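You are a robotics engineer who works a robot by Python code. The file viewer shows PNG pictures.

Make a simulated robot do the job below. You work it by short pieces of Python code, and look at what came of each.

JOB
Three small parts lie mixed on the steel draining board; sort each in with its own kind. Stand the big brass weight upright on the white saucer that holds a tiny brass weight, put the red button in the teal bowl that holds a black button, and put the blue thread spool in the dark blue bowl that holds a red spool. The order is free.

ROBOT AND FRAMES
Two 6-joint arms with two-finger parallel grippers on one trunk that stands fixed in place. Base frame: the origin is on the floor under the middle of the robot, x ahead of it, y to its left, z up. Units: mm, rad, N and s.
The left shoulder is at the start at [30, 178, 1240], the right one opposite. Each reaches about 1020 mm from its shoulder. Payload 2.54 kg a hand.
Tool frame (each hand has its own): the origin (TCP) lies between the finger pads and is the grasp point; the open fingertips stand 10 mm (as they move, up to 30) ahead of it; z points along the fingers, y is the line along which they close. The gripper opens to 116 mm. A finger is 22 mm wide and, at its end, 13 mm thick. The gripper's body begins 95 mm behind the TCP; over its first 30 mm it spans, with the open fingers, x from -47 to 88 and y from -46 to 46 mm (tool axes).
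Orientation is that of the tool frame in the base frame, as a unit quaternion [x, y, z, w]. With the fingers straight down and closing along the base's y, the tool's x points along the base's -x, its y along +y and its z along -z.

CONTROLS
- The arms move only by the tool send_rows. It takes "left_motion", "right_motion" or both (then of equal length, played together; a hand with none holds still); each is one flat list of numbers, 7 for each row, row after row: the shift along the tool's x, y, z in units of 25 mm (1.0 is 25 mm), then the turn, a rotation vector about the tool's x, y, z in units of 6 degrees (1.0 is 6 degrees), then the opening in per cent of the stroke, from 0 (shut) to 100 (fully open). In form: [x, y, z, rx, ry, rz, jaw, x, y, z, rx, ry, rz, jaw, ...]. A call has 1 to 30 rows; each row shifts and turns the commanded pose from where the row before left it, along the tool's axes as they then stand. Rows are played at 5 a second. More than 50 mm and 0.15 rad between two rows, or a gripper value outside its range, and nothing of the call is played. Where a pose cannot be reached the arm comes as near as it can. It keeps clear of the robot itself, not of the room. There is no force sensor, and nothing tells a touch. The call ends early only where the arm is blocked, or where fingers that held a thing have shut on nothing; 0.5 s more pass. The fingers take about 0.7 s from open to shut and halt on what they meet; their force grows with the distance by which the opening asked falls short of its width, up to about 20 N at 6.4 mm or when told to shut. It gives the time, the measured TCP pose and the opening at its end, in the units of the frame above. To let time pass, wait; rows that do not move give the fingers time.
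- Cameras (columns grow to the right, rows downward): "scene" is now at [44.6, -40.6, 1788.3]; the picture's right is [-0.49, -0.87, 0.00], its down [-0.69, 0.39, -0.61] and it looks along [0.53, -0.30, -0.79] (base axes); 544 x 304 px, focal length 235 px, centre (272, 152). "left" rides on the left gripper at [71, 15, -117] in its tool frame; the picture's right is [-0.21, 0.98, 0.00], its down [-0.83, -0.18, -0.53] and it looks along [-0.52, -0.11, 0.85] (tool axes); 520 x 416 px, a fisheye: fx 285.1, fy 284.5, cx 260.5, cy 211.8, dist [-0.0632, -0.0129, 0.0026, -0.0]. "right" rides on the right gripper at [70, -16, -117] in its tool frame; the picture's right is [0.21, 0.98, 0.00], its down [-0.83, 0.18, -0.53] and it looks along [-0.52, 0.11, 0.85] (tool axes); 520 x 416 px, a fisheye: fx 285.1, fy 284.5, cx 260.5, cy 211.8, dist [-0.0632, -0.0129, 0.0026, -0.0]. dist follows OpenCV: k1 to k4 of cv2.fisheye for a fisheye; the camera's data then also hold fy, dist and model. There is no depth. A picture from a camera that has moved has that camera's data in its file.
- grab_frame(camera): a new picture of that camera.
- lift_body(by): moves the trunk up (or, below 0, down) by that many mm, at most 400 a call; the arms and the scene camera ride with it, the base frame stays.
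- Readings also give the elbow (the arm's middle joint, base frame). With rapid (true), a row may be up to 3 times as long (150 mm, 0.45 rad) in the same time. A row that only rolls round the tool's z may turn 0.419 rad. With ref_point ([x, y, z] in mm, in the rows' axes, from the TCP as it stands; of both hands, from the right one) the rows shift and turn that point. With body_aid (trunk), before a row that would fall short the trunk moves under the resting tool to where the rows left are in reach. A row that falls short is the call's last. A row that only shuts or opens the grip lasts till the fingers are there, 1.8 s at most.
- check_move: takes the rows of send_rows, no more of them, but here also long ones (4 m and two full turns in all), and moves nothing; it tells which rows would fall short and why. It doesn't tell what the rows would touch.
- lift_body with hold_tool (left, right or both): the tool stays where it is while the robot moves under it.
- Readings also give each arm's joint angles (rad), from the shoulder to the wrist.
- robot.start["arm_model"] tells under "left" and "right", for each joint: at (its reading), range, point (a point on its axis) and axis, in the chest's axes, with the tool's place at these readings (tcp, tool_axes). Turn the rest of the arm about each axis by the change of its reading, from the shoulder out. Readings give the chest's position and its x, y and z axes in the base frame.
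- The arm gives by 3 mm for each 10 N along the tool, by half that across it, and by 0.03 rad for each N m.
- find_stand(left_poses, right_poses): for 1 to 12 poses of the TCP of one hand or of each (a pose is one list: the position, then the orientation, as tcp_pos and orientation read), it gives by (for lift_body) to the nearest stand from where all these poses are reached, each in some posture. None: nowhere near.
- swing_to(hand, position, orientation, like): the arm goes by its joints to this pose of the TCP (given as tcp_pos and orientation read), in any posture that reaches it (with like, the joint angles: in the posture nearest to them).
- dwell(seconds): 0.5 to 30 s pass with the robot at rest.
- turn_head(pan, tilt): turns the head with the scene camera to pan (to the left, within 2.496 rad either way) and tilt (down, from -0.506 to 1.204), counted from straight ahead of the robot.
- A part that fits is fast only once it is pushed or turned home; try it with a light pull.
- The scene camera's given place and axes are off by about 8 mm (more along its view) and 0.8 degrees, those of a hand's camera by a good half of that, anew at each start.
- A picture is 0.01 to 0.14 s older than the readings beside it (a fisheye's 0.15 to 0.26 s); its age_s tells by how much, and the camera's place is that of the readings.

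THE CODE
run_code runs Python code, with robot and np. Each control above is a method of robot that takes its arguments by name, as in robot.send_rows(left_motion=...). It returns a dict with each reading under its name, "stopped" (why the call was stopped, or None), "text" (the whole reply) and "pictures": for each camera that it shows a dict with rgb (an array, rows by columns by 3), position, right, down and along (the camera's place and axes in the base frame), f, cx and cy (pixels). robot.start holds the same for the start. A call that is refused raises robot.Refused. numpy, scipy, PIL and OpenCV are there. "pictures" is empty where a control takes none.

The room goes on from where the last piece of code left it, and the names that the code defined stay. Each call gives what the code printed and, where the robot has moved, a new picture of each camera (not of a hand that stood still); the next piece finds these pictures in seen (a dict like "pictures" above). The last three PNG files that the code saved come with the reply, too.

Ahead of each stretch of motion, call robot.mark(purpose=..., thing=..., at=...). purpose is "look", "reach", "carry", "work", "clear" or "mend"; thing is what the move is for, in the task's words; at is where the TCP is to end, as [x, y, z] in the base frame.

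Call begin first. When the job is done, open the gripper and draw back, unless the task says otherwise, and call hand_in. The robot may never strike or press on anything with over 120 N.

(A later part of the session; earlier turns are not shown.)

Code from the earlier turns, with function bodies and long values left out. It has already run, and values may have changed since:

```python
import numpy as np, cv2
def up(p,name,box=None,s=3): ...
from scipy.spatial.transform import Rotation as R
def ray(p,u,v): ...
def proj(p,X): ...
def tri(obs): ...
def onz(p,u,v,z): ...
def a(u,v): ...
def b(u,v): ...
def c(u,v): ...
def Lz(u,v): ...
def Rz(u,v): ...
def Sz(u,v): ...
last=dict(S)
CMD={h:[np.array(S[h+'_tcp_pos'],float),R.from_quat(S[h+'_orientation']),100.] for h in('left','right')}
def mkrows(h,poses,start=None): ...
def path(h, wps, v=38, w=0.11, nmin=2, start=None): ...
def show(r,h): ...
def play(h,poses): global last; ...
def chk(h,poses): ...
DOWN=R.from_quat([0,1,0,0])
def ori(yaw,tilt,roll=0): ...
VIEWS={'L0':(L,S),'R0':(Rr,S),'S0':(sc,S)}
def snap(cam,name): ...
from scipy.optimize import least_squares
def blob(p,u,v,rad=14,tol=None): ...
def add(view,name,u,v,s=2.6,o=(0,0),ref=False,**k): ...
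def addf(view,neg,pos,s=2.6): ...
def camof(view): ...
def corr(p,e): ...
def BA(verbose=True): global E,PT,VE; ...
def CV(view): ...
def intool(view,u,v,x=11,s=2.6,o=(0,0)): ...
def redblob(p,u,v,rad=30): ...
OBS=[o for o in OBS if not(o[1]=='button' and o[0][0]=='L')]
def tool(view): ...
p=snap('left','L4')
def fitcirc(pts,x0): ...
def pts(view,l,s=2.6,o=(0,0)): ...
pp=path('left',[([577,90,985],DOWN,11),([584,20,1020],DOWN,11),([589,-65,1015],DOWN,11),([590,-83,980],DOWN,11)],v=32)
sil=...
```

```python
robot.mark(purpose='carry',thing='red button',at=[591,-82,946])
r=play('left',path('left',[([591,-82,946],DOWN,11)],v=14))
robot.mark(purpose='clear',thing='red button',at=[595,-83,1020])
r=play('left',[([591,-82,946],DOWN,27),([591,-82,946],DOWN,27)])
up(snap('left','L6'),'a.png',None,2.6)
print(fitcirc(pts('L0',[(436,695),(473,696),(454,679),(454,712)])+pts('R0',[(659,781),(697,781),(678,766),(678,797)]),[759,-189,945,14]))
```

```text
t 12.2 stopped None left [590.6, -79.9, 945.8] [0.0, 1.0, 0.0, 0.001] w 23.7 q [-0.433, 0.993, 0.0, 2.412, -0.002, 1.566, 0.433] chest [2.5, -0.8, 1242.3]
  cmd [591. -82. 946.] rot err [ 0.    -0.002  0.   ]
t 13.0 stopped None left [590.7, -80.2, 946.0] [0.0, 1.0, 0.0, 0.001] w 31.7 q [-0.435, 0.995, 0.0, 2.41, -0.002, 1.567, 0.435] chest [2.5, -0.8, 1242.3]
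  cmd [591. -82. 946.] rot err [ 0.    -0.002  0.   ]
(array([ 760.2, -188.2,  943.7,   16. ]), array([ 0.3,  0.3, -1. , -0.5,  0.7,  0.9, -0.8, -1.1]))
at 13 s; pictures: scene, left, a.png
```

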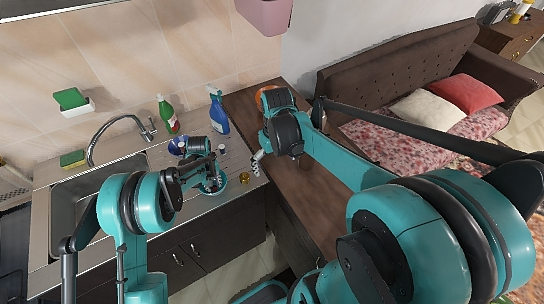

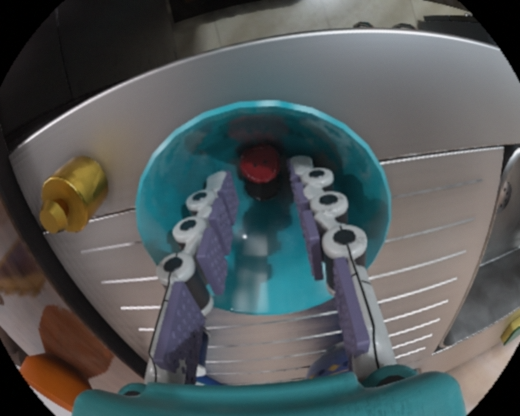

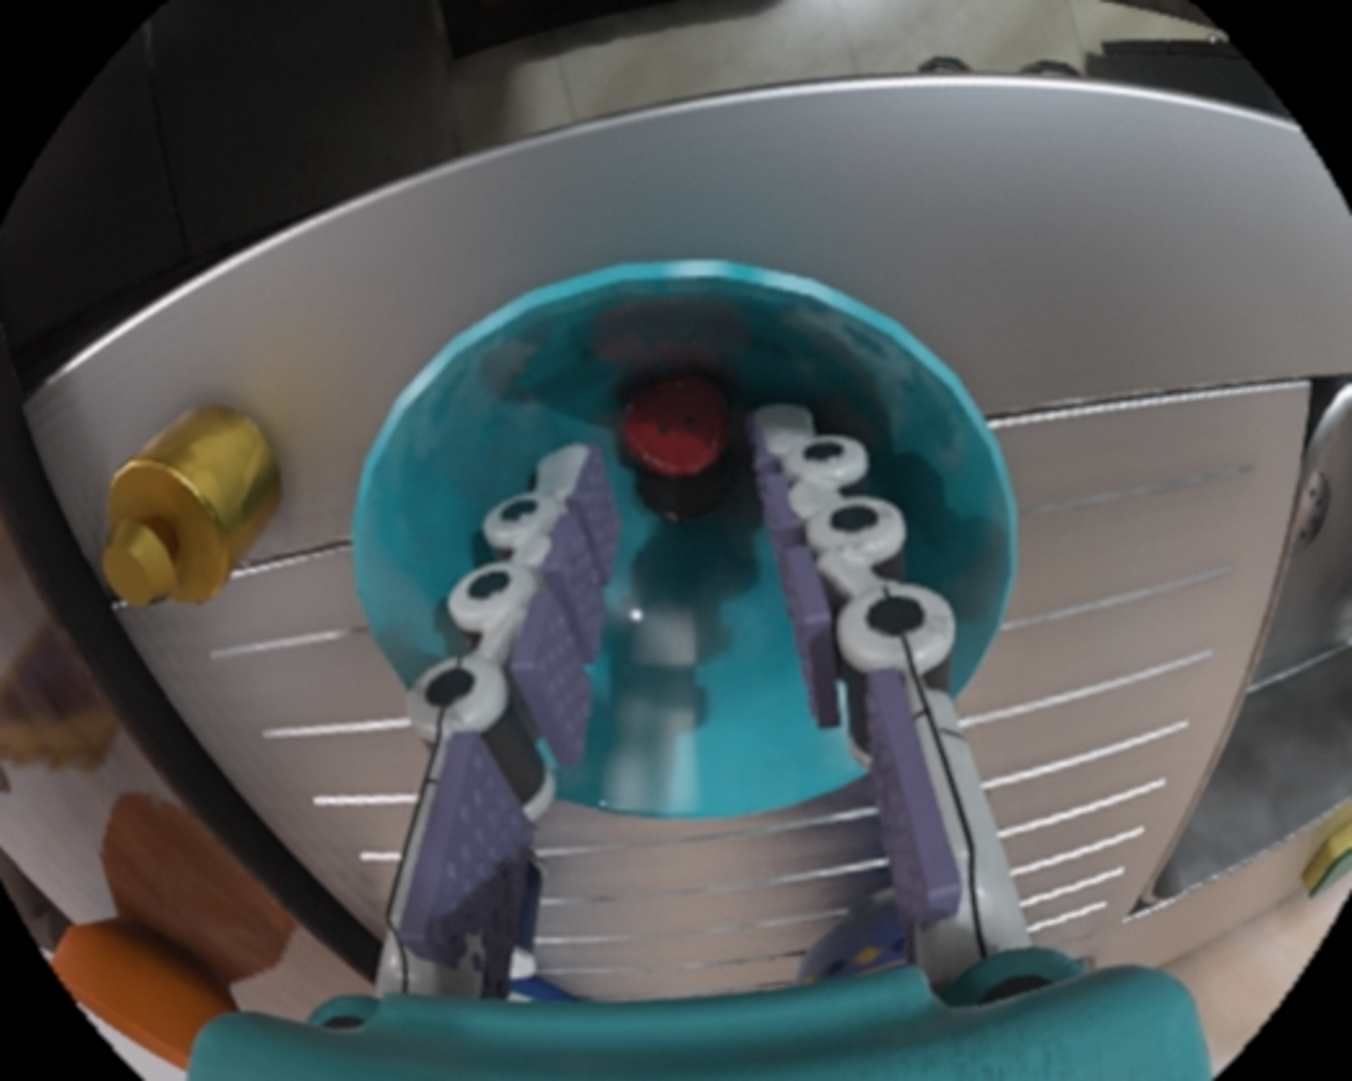

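```python
Qs=ori(-22,22);zs=Qs.apply([0,0,1]);Gs=np.array([759.5,-188.5,938])-18*zs
pp=path('left',[([597,-83,1012],DOWN,30),([660,-130,1045],ori(-12,12),45),(Gs-55*zs,Qs,48)],v=34)
chk('left',pp+[(Gs,Qs,48),(Gs+[0,0,85],Qs,48),([820,-30,1045],ori(-10,22),48),([820,-30,960],ori(-10,22),48)])
print(Gs,len(pp))
robot.mark(purpose='reach',thing='blue thread spool',at=Gs.tolist())
r=play('left',pp)
up(snap('left','L7'),'a.png',None,2.6);up(snap('right','R7'),'b.png',(190,180,400,380),6);up(snap('scene','S7'),'c.png',(150,110,270,210),9)
```

```text
every row is in reach
[ 753.24807467 -185.9740582   954.68930938] 10
t 15.6 stopped None left [732.7, -179.6, 1004.6] [0.186, 0.964, -0.036, 0.186] w 55.1 q [-0.482, 1.098, 0.0, 2.121, -0.04, 1.185, 0.108] chest [2.4, -1.6, 1243.5]
  cmd [ 734.1 -178.3 1005.7] rot err [0.0008 0.0026 0.0027]
at 16 s; pictures: scene, left, a.png, b.png, c.png
```

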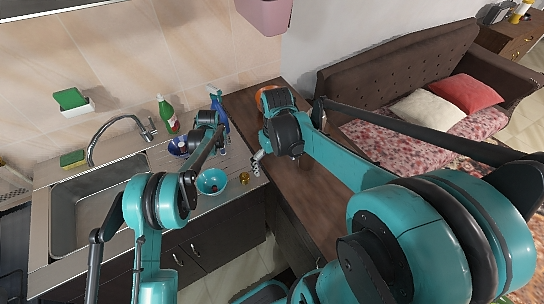

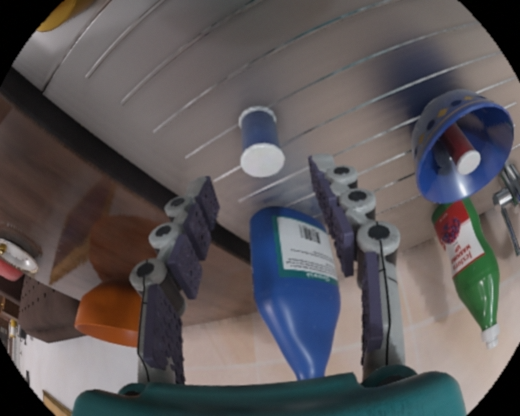

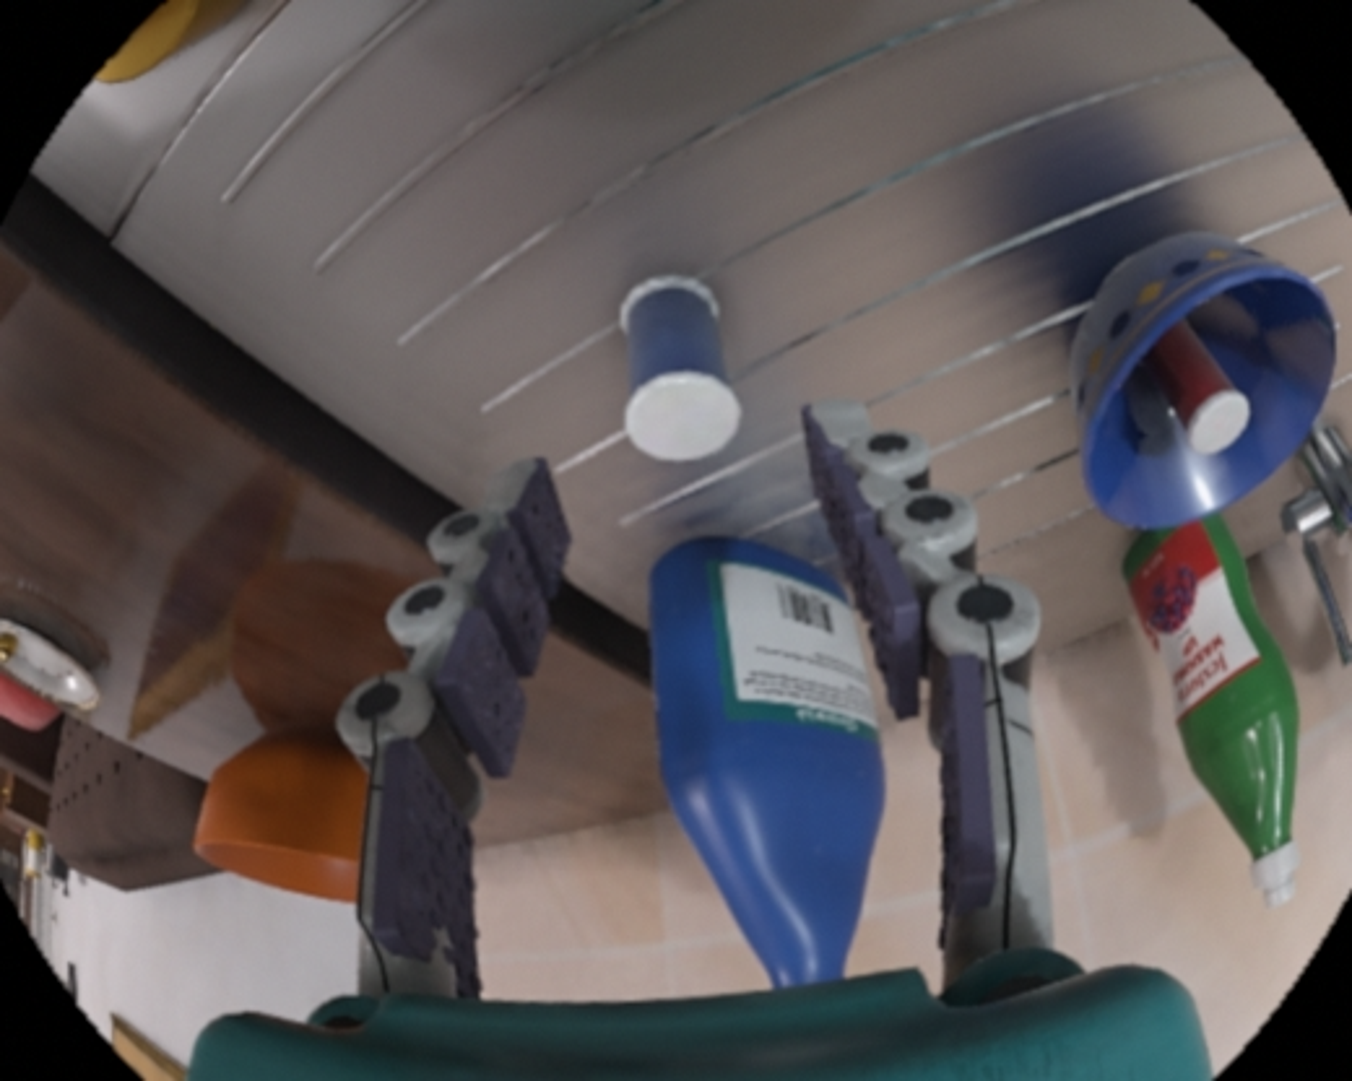

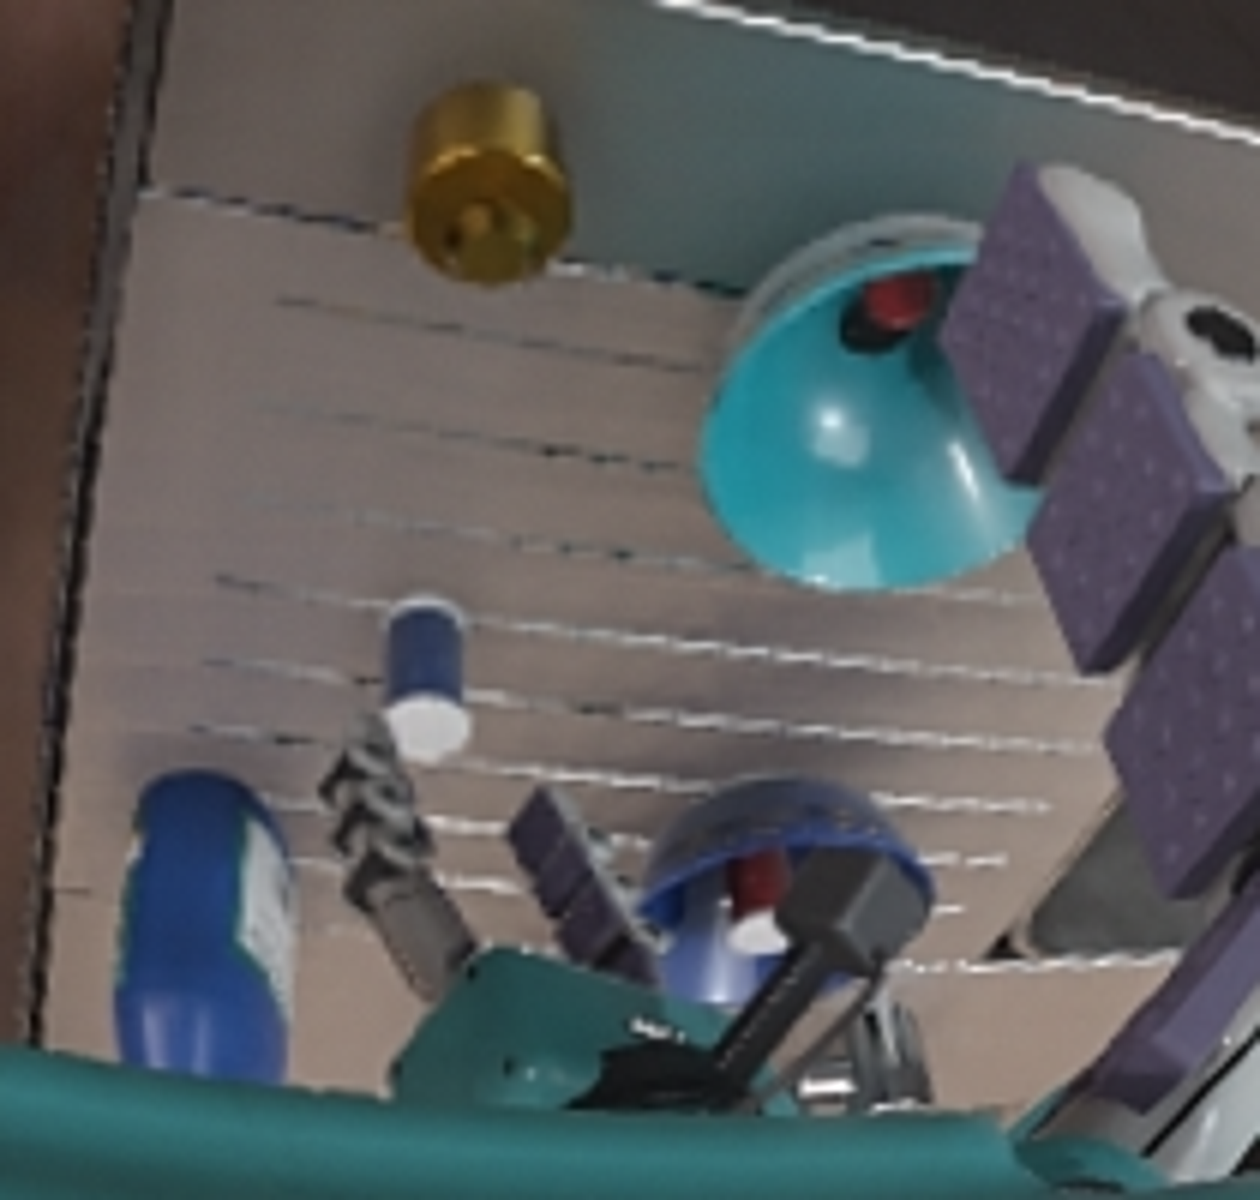

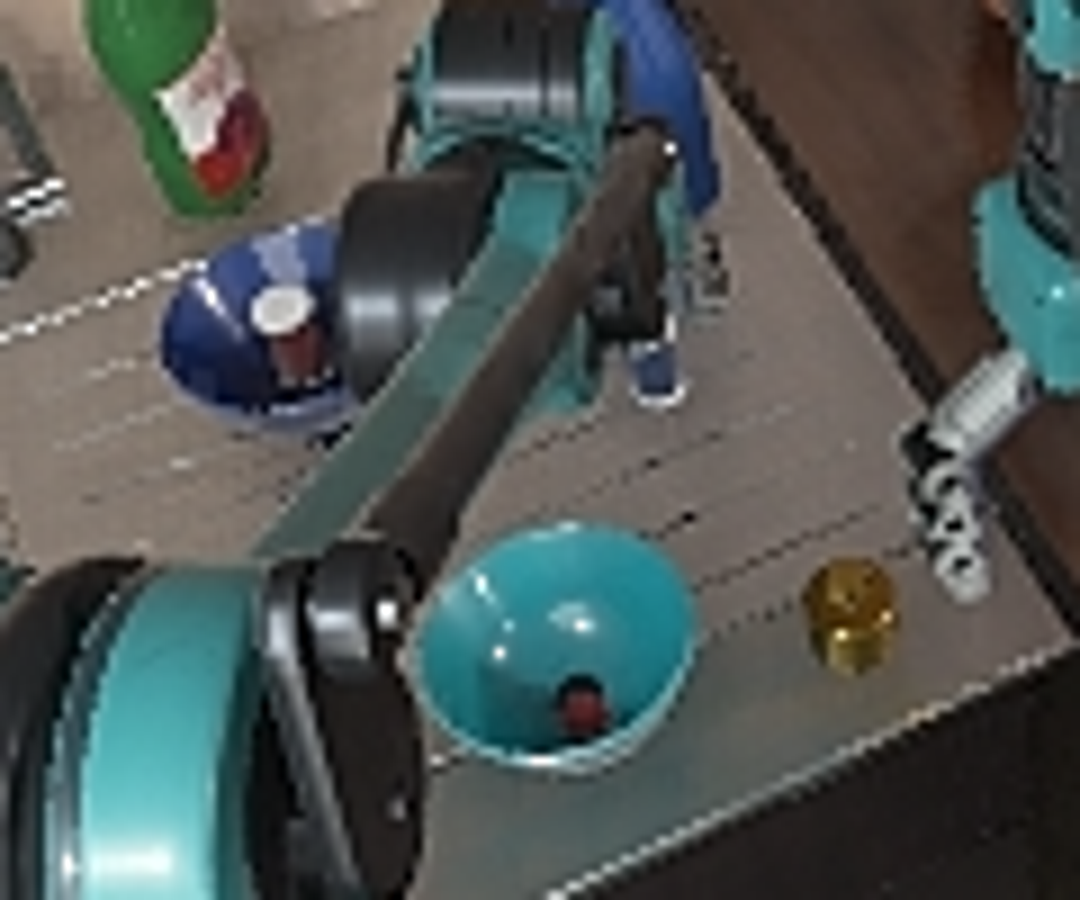

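```python
add('L7','spool',683,418);add('L7','rspool',1219,422)
add('L7','edge',110,240);add('L5','edge',158,561);add('L0','edge',273,520);add('R7','edge',137,192,s=6,o=(190,180))
add('R7','knob',493,256,s=6,o=(190,180));OBS=[o for o in OBS if not(o[0]=='R0' and o[1]=='knob')]
add('L5','knob',193,510);add('L6','knob',127,576);add('L5','corner',76,374);add('L5','sinkf',1261,349);add('L6','sinkf',1311,379);add('L5','sinkb',1117,879)
add('L7','tiny',6,646);add('L0','tiny',212,640,s=7,o=(0,150))
add('R7','spool',428,731,s=6,o=(190,180))
u,w,d=redblob(VIEWS['L3'][0],258,180);OBS.append(('L3','button',u,w))
BA()
print('spool top',fitcirc(pts('L7',[(625,420),(741,412),(683,375),(683,461)])+pts('R0',[(659,781),(697,781)])+pts('L0',[(436,695),(473,696)]),[759,-189,945,14]))
print('spool base',[onz(*q,900) for q in pts('L7',[(621,318),(719,310),(668,277)])])
print('spool top',[onz(*q,PT['spool'][2]) for q in pts('L7',[(625,420),(741,412),(683,375),(683,461)])])
print('blue',fitcirc(pts('L0',[(602,755),(762,755),(682,807)])+pts('R0',[(764,880),(898,858),(825,902)])+pts('L7',[(1083,460),(1150,528),(1337,335),(1260,265),(1270,475),(1150,330)])+pts('L1',[(666,962),(580,996)]),[850,-30,950,62]))
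```

```text
left [  0.7  -3.1   5.2 -14.2  -3.1  -3.3] [0.4 1.9 2.2 2.8 2.4 1.1]
right [ 2.  -3.5 -6.3 -1.8  3.7  3.5] [0.5 2.3 2.6 4.1 2.8 1.5]
scene [ 1.6 -2.5  5.6  5.3 11.  -1.6] [5.  5.2 5.5 5.1 5.1 5. ]
black [600.1 -83.4 899.2] [1.6 1.  2.9]
button [575.7  94.4 897.1] [1.7 0.6 3.4]
corner [ 515.3 -305.   891.6] [1.6 1.3 3.1]
drain [784.4 329.5 742.5] [ 9.9  7.6 12.3]
edge [ 603.2 -305.1  894.1] [1.6 1.6 3.5]
h1 [574.3  91.9 903.8] [2.6 0.8 5.9]
h2 [573.8  97.7 902.9] [2.6 0.7 6.1]
knob [ 569.  -212.5  947.5] [1.4 1.  2.8]
rspool [857.  -32.3 948.6] [2.1 0.9 2.9]
sinkb [948.  128.4 899.7] [3.4 1.3 3.3]
sinkf [602.3 129.6 894.4] [1.7 1.3 2.9]
spool [ 757.5 -188.5  944.6] [1.6 0.9 2.7]
tiny [ 633.1 -597.1  939.8] [1.8 5.9 3.8]
[11.1 10.9 10.7] {'L0': ([[70.8, -12.8], [71.6, -36.6], [72.5, -60.5]], 116.1), 'L1': ([[37.3, 6.3], [38.0, -17.5], [38.8, -41.4]], 49.2), 'L2': ([[33.2, 6.7], [33.9, -17.1], [34.7, -40.9]], 40.8), 'R0': ([[70.6, -13.3], [71.3, -37.1], [72.1, -61.0]], 115.9)}
big res [(('L0', 'sinkb'), array([ 0.3, -1.1])), (('L1', 'rspool'), array([ 0.1, -1.2])), (('L1', 'knob'), array([-1. ,  1.7])), (('R0', 'rspool'), array([0.1, 1.5])), (('L5', 'edge'), array([-1.1,  0. ]))] rms 0.41318905090285507
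spool top (array([ 757.9, -188.4,  945.2,   15.2]), array([ 0.1,  0.4, -0.5, -0.5,  0.3,  0.3,  0.4, -0.4]))
spool base [array([ 748.7, -200.6,  900. ]), array([ 763.8, -175.2,  900. ]), array([ 744.6, -180.8,  900. ])]
spool top [array([ 749.1, -200.6,  944.6]), array([ 764.9, -175.2,  944.6]), array([ 745.3, -180.3,  944.6]), array([ 771.6, -197.5,  944.6])]
blue (array([844.6, -31.9, 954.2,  61.9]), array([ 0.5,  0.2, -0.3,  0.7,  0.5, -0. ,  0.5, -0.7,  1. , -0.7, -0.3,
       -0.4, -0.1, -1. ]))
at 16 s; pictures: none, as the robot has not moved
```

```python
Gs=np.array([757.8,-188.5,939])-18*zs
robot.mark(purpose='reach',thing='blue thread spool',at=Gs.tolist())
r=play('left',path('left',[(Gs,Qs,42)],v=22)+[(Gs,Qs,34),(Gs,Qs,26),(Gs,Qs,17)])
up(snap('left','L8'),'a.png',None,2.6);up(snap('right','R8'),'b.png',(220,250,320,350),10)
```

```text
t 18.2 stopped None left [750.0, -185.8, 955.8] [0.186, 0.964, -0.037, 0.188] w 28.9 q [-0.48, 1.241, 0.0, 2.128, -0.04, 1.183, 0.106] chest [2.5, -1.7, 1243.4]
  cmd [ 751.5 -186.   955.7] rot err [-0.0019 -0.0009  0.0025]
at 18 s; pictures: scene, left, a.png, b.png
```

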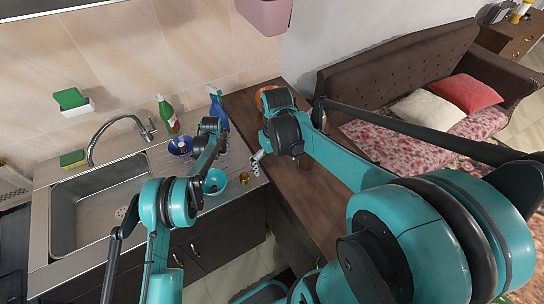

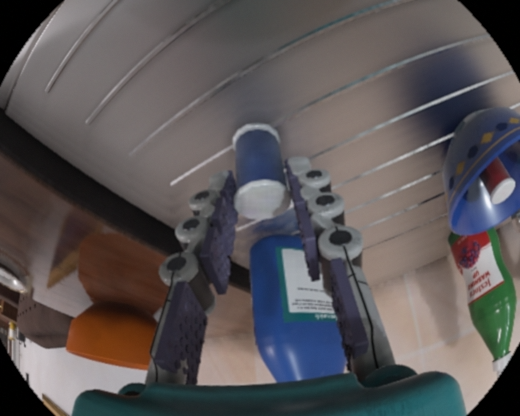

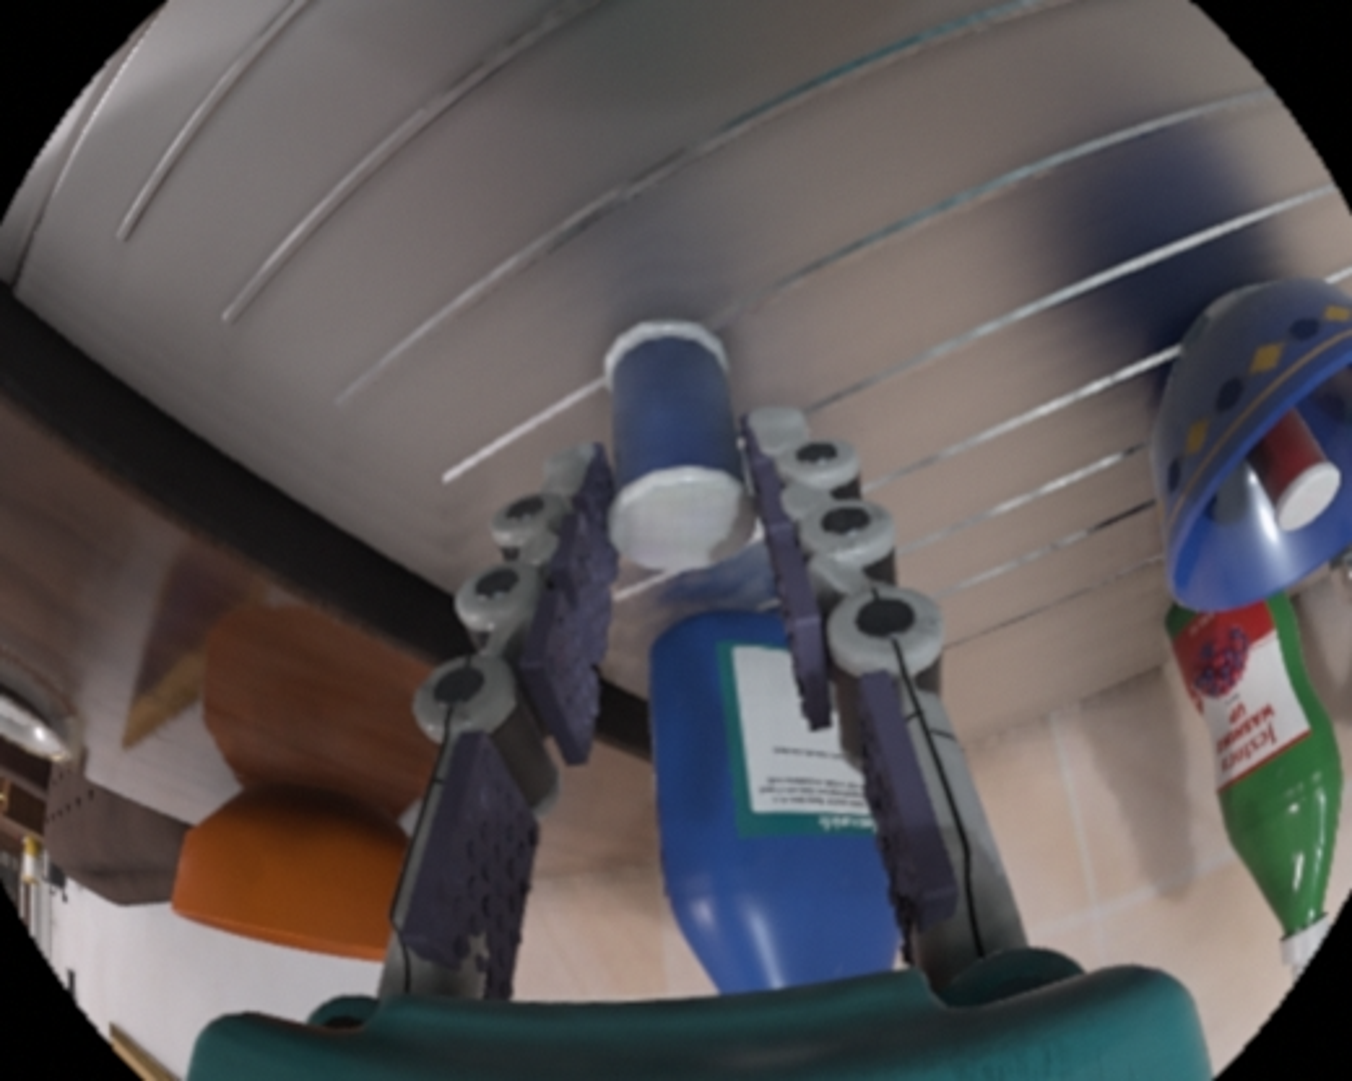

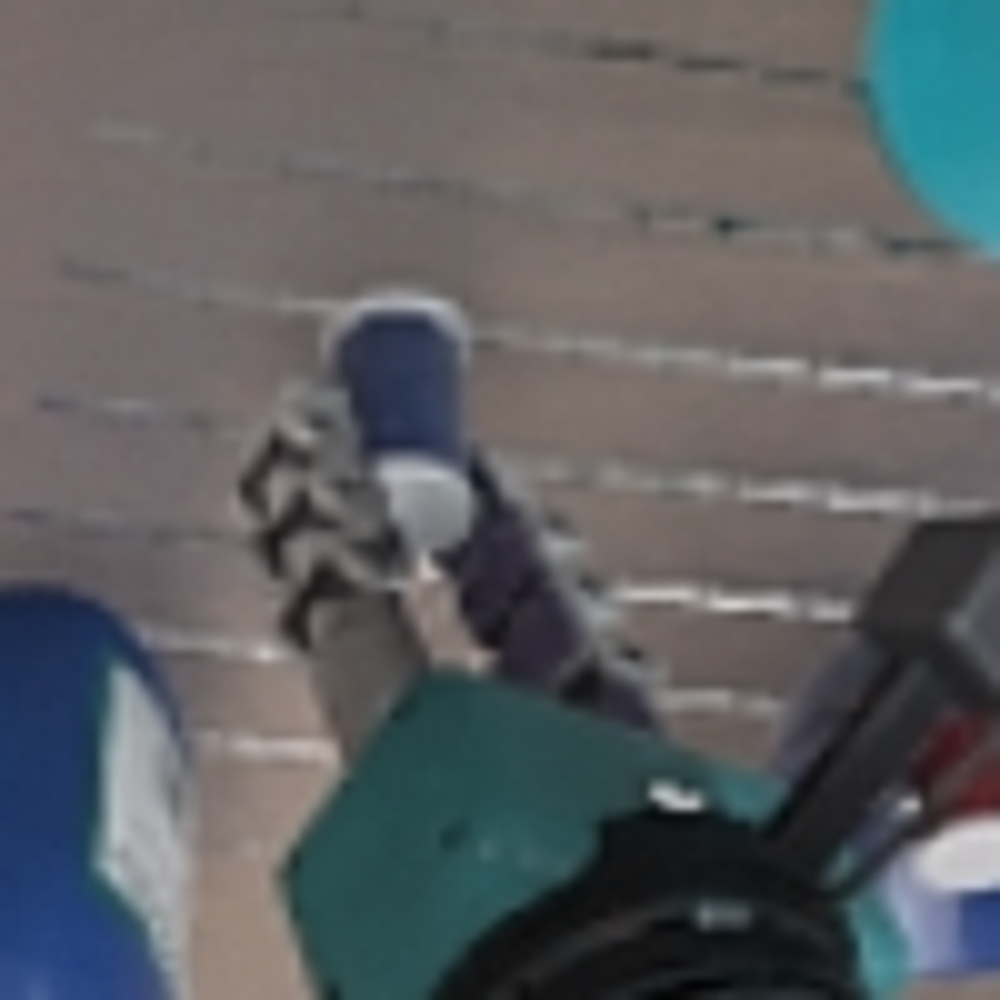

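```python
Qb=ori(0,22)
pp=path('left',[(Gs+[0,4,45],Qs,17),([785,-110,1042],ori(-10,22),17),([815,-42,1040],ori(-1,22),17),([818,-32,1020],Qb,17)],v=30)
chk('left',pp+[([818,-32,962],Qb,17)])
robot.mark(purpose='carry',thing='blue thread spool',at=[818,-32,964])
r=play('left',pp)
up(snap('left','L9'),'a.png',None,2.6);up(snap('right','R9'),'b.png',(270,280,370,380),10);up(snap('scene','S9'),'c.png',(150,110,230,180),12)
```

```text
every row is in reach
t 19.9 stopped stopped in row 7 (left hand): the held thing left the tool; the commanded pose is now the measured one left [796.1, -86.0, 1042.0] [0.062, 0.98, -0.015, 0.19] w 19.9 q [-0.358, 1.108, 0.0, 1.979, -0.087, 1.194, 0.248] chest [3.9, 0.0, 1241.9]
  cmd [ 818.  -32. 1020.] rot err [-0.0058  0.001  -0.1275]
t: 19.9
left_tcp_pos: [796.1, -86.0, 1042.0]
left_orientation: [0.062, 0.98, -0.015, 0.19]
left_width: 19.9
left_joint angles: [-0.358, 1.108, 0.0, 1.979, -0.087, 1.194, 0.248]
left_elbow: [326.4, 66.2, 1397.7]
right_tcp_pos: [413.0, -265.6, 1181.3]
right_orientation: [0.0, 1.0, 0.001, -0.001]
right_width: 115.9
right_joint angles: [0.227, 0.026, 0.0, 2.112, 0.0, 1.569, -0.227]
right_elbow: [40.7, -179.6, 1594.5]
left joints allow a turn about the tool's z of: [3.142, -2.618]
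trunk travel left (down, up): [-288.0, 252.0]
chest position: [3.9, 0.0, 1241.9]
chest axes: [[1.0, -0.0002, -0.0031], [0.0002, 1.0, 0.0003], [0.0031, -0.0003, 1.0]]
head pan, tilt: [-0.511, 0.915]
stopped in row 7 (left hand): the held thing left the tool; the commanded pose is now the measured one
at 20 s; pictures: scene, left, a.png, b.png, c.png
```

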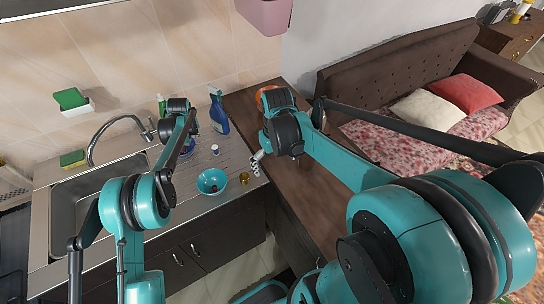

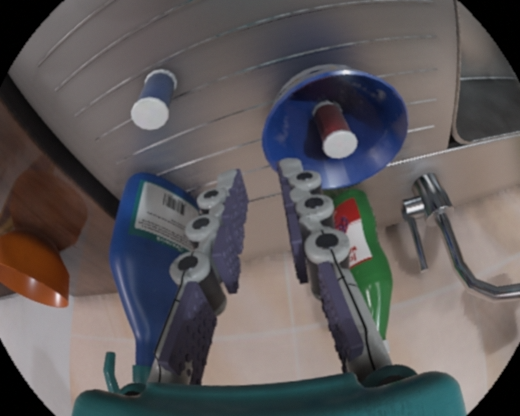

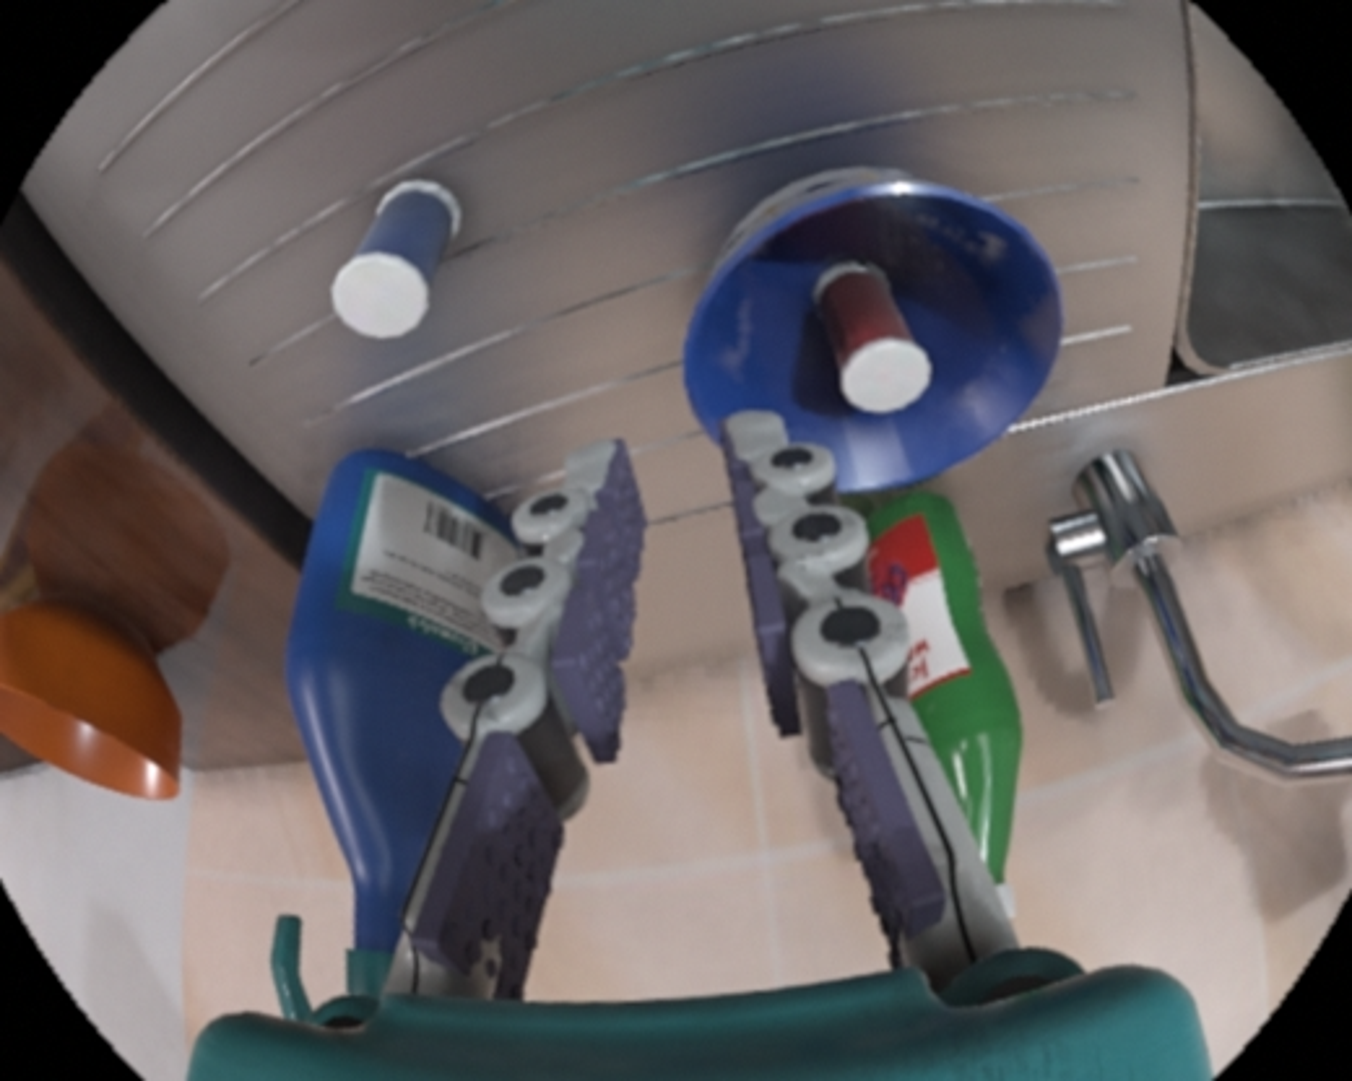

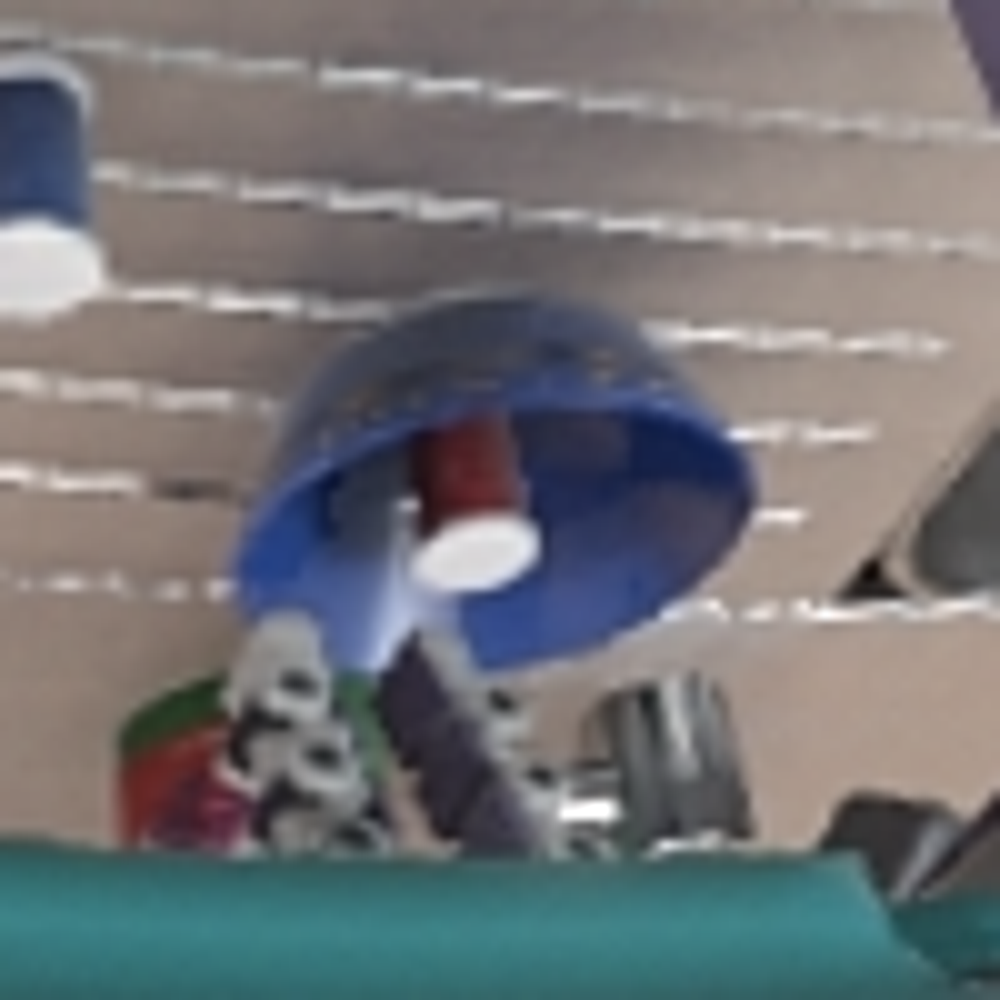

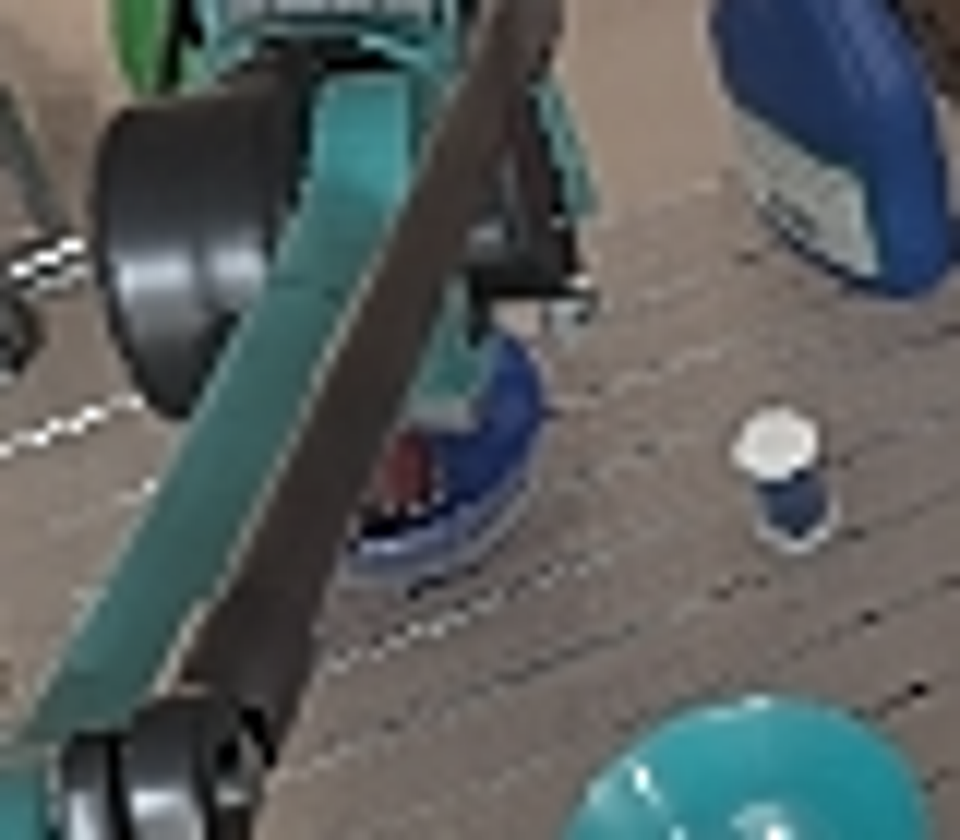

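```python
CMD['left']=[np.array(last['left_tcp_pos']),R.from_quat(last['left_orientation']),17]
print(tool('L9')[0])
add('L9','spool2',381,296);add('R9','spool2',25,272,s=10,o=(270,280));add('S9','spool2',776,442,s=12,o=(150,110))
add('L9','rspool',885,377);add('R9','rspool',476,553,s=10,o=(270,280));add('L8','rspool',1310,498);add('L9','sinkb',1164,386)
OBS=[o for o in OBS if not(o[0]=='R0' and o[1]=='rspool')]
BA()
print('spool top',[onz(*q,945) for q in pts('L9',[(333,296),(429,296),(381,253),(381,338)])])
print('spool base',[onz(*q,900) for q in pts('L9',[(377,212),(461,220),(420,181)])])
print('red top',[onz(*q,948.6) for q in pts('L9',[(839,382),(931,368),(885,339),(885,412)])])
print('red base',[onz(*q,904) for q in pts('L9',[(813,298),(850,262),(888,285)])])
print('blue',fitcirc(pts('L9',[(683,360),(1063,320),(890,182),(870,493),(1000,440),(760,235)])+pts('L7',[(1083,460),(1150,528),(1337,335),(1260,265),(1270,475),(1150,330)])+pts('L1',[(666,962),(580,996)]),[850,-30,950,62]))
up(VIEWS['L8'][0],'a.png',(190,110,340,260),8)
```

```text
[ 795.38686313  -86.01697535 1042.04963147]
left [  0.6  -1.7   3.7 -13.6  -2.3  -3.2] [0.4 1.8 2.  2.7 2.4 1.1]
right [ 1.6 -2.9 -6.7 -2.7  5.9  3.1] [0.5 2.3 2.5 4.3 3.  1.5]
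scene [ 1.7 -3.   4.6  6.2 10.5 -1.7] [5.1 5.4 5.2 5.3 5.  4.8]
black [600.3 -83.2 901.2] [1.7 1.  2.8]
button [575.9  94.5 899.1] [1.8 0.6 3.3]
corner [ 515.4 -304.4  893.9] [1.6 1.4 3. ]
drain [785.  330.2 744. ] [10.   7.7 12.3]
edge [ 603.1 -304.2  896.4] [1.7 1.6 3.3]
h1 [574.5  92.  905.9] [2.6 0.8 5.9]
h2 [574.   97.8 905. ] [2.7 0.7 6. ]
knob [ 569.  -212.2  949.8] [1.5 1.  2.6]
rspool [854.9 -31.  952.6] [2.  0.8 2.6]
sinkb [955.1 129.4 898.5] [3.2 1.3 3.2]
sinkf [602.9 130.  895.9] [1.7 1.2 2.7]
spool [ 757.5 -187.9  946.4] [1.8 1.  2.6]
spool2 [ 771.  -160.7  946.6] [1.8 1.2 3. ]
tiny [ 633.3 -596.1  941.6] [2.  6.  3.7]
[11.  10.9 10.7] {'L0': ([[70.5, -15.2], [71.3, -39.0], [72.1, -62.8]], 116.1), 'L1': ([[37.2, 3.9], [37.8, -19.9], [38.6, -43.7]], 49.2), 'L2': ([[33.0, 4.3], [33.8, -19.5], [34.5, -43.3]], 40.8), 'R0': ([[70.3, -14.4], [71.0, -38.2], [71.8, -62.0]], 115.9)}
big res [(('L1', 'knob'), array([-1.2,  1.6])), (('R0', 'sinkb'), array([-1.5,  0.4])), (('L7', 'rspool'), array([1.3, 0.3]))] rms 0.4030150040776591
spool top [array([ 764., -175.,  945.]), array([ 778.8, -148.8,  945. ]), array([ 758.9, -153.5,  945. ]), array([ 785. , -170.5,  945. ])]
spool base [array([ 761.1, -170.6,  900. ]), array([ 778.7, -146.3,  900. ]), array([ 758.2, -151.4,  900. ])]
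red top [array([856. , -45.5, 948.6]), array([859.9, -14.3, 948.6]), array([842.8, -28.2, 948.6]), array([875.1, -32.3, 948.6])]
red base [array([854.2, -44.3, 904. ]), array([842.4, -27.9, 904. ]), array([856.6, -15.7, 904. ])]
blue (array([846. , -30.2, 955.7,  62.4]), array([ 0.6,  0.4, -1. , -0.6, -0.6,  1.2,  0.3, -0.6,  0.9, -1. , -0.3,
       -0.8,  1.3, -1. ]))
at 20 s; pictures: a.png
```

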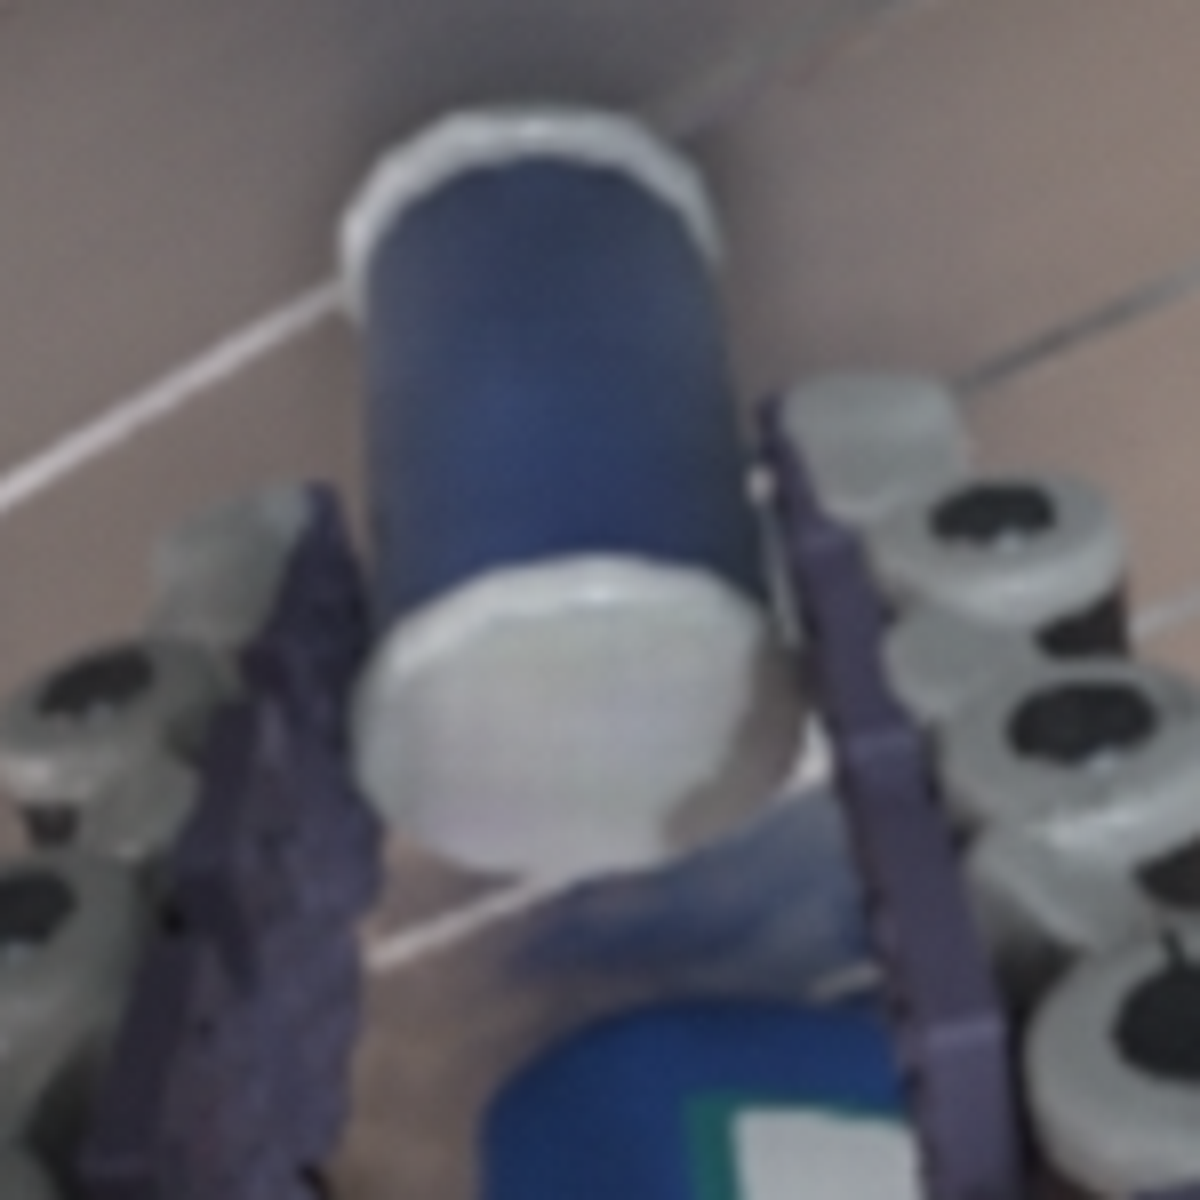

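```python
Qs=ori(-12,20);zs=Qs.apply([0,0,1]);Gs=np.array([772,-160.8,935])-10*zs
pp=path('left',[(Gs-60*zs,Qs,46),(Gs-28*zs,Qs,46),(Gs,Qs,44)],v=26)
chk('left',pp+[(Gs+[0,0,90],Qs,0),([822,-31,1035],ori(0,20),0),([822,-31,950],ori(0,20),0)])
robot.mark(purpose='mend',thing='blue thread spool',at=Gs.tolist())
r=play('left',pp)
up(snap('left','L10'),'a.png',(160,90,370,290),6)
```

```text
every row is in reach
t 22.4 stopped None left [769.2, -160.4, 943.7] [0.102, 0.98, -0.02, 0.171] w 50.2 q [-0.454, 1.309, 0.0, 2.077, -0.086, 1.23, 0.26] chest [3.8, -0.7, 1243.6]
  cmd [ 768.7 -160.1  944.4] rot err [-0.0036  0.0039  0.0013]
at 22 s; pictures: scene, left, a.png
```

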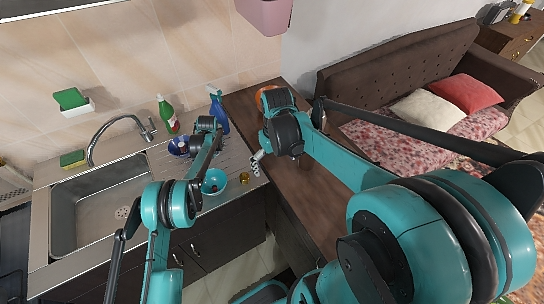

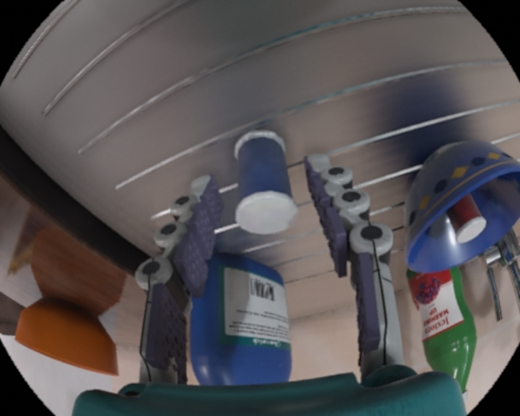

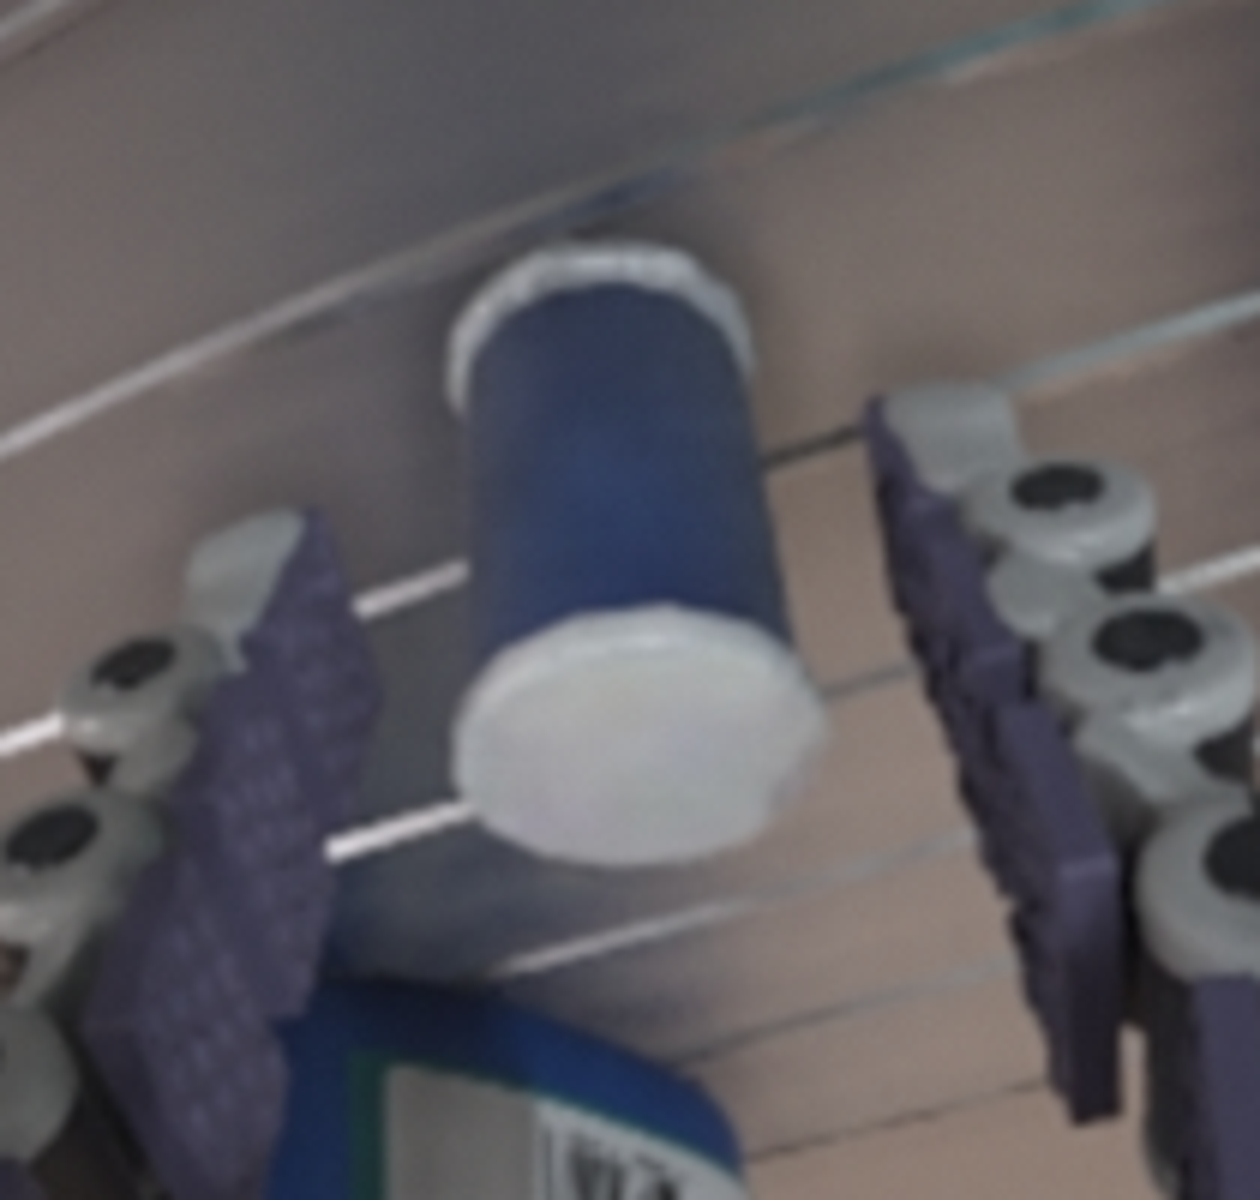

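```python
P,Q,W=tool('L10');X=onz(*pts('L10',[(642,748)],6,(160,90))[0],946);print(X,Q.inv().apply(X-P))
r=play('left',[(Gs,Qs,33),(Gs,Qs,22),(Gs,Qs,0)])
up(snap('left','L11'),'b.png',(160,90,370,290),5)
Qb=ori(0,20)
if 24<r['left_width']<33:
    pp=path('left',[(Gs+[0,3,50],Qs,0),([790,-112,1030],ori(-7,20),0),([818,-42,1030],ori(-1,20),0),([822,-31,1008],Qb,0)],v=24)
    robot.mark(purpose='carry',thing='blue thread spool',at=[822,-31,953])
    r=play('left',pp)
up(snap('left','L12'),'a.png',None,2.6);up(snap('right','R12'),'c.png',(270,280,370,380),10)
```

```text
[ 773.2 -160.4  946. ] [-4.20235669  1.75726985  1.18618336]
t 23.8 stopped None left [769.2, -160.3, 943.7] [0.104, 0.98, -0.018, 0.171] w 29.6 q [-0.456, 1.312, 0.0, 2.072, -0.087, 1.234, 0.26] chest [3.8, -0.7, 1243.5]
  cmd [ 768.7 -160.1  944.4] rot err [ 0.001   0.0035 -0.002 ]
t 26.6 stopped None left [822.6, -30.6, 1008.5] [0.003, 0.985, -0.002, 0.174] w 29.6 q [-0.288, 1.22, 0.0, 1.962, -0.101, 1.232, 0.302] chest [3.9, -0.3, 1243.5]
  cmd [ 822.  -31. 1008.] rot err [-0.0029 -0.0006 -0.0066]
at 27 s; pictures: scene, left, b.png, a.png, c.png
```

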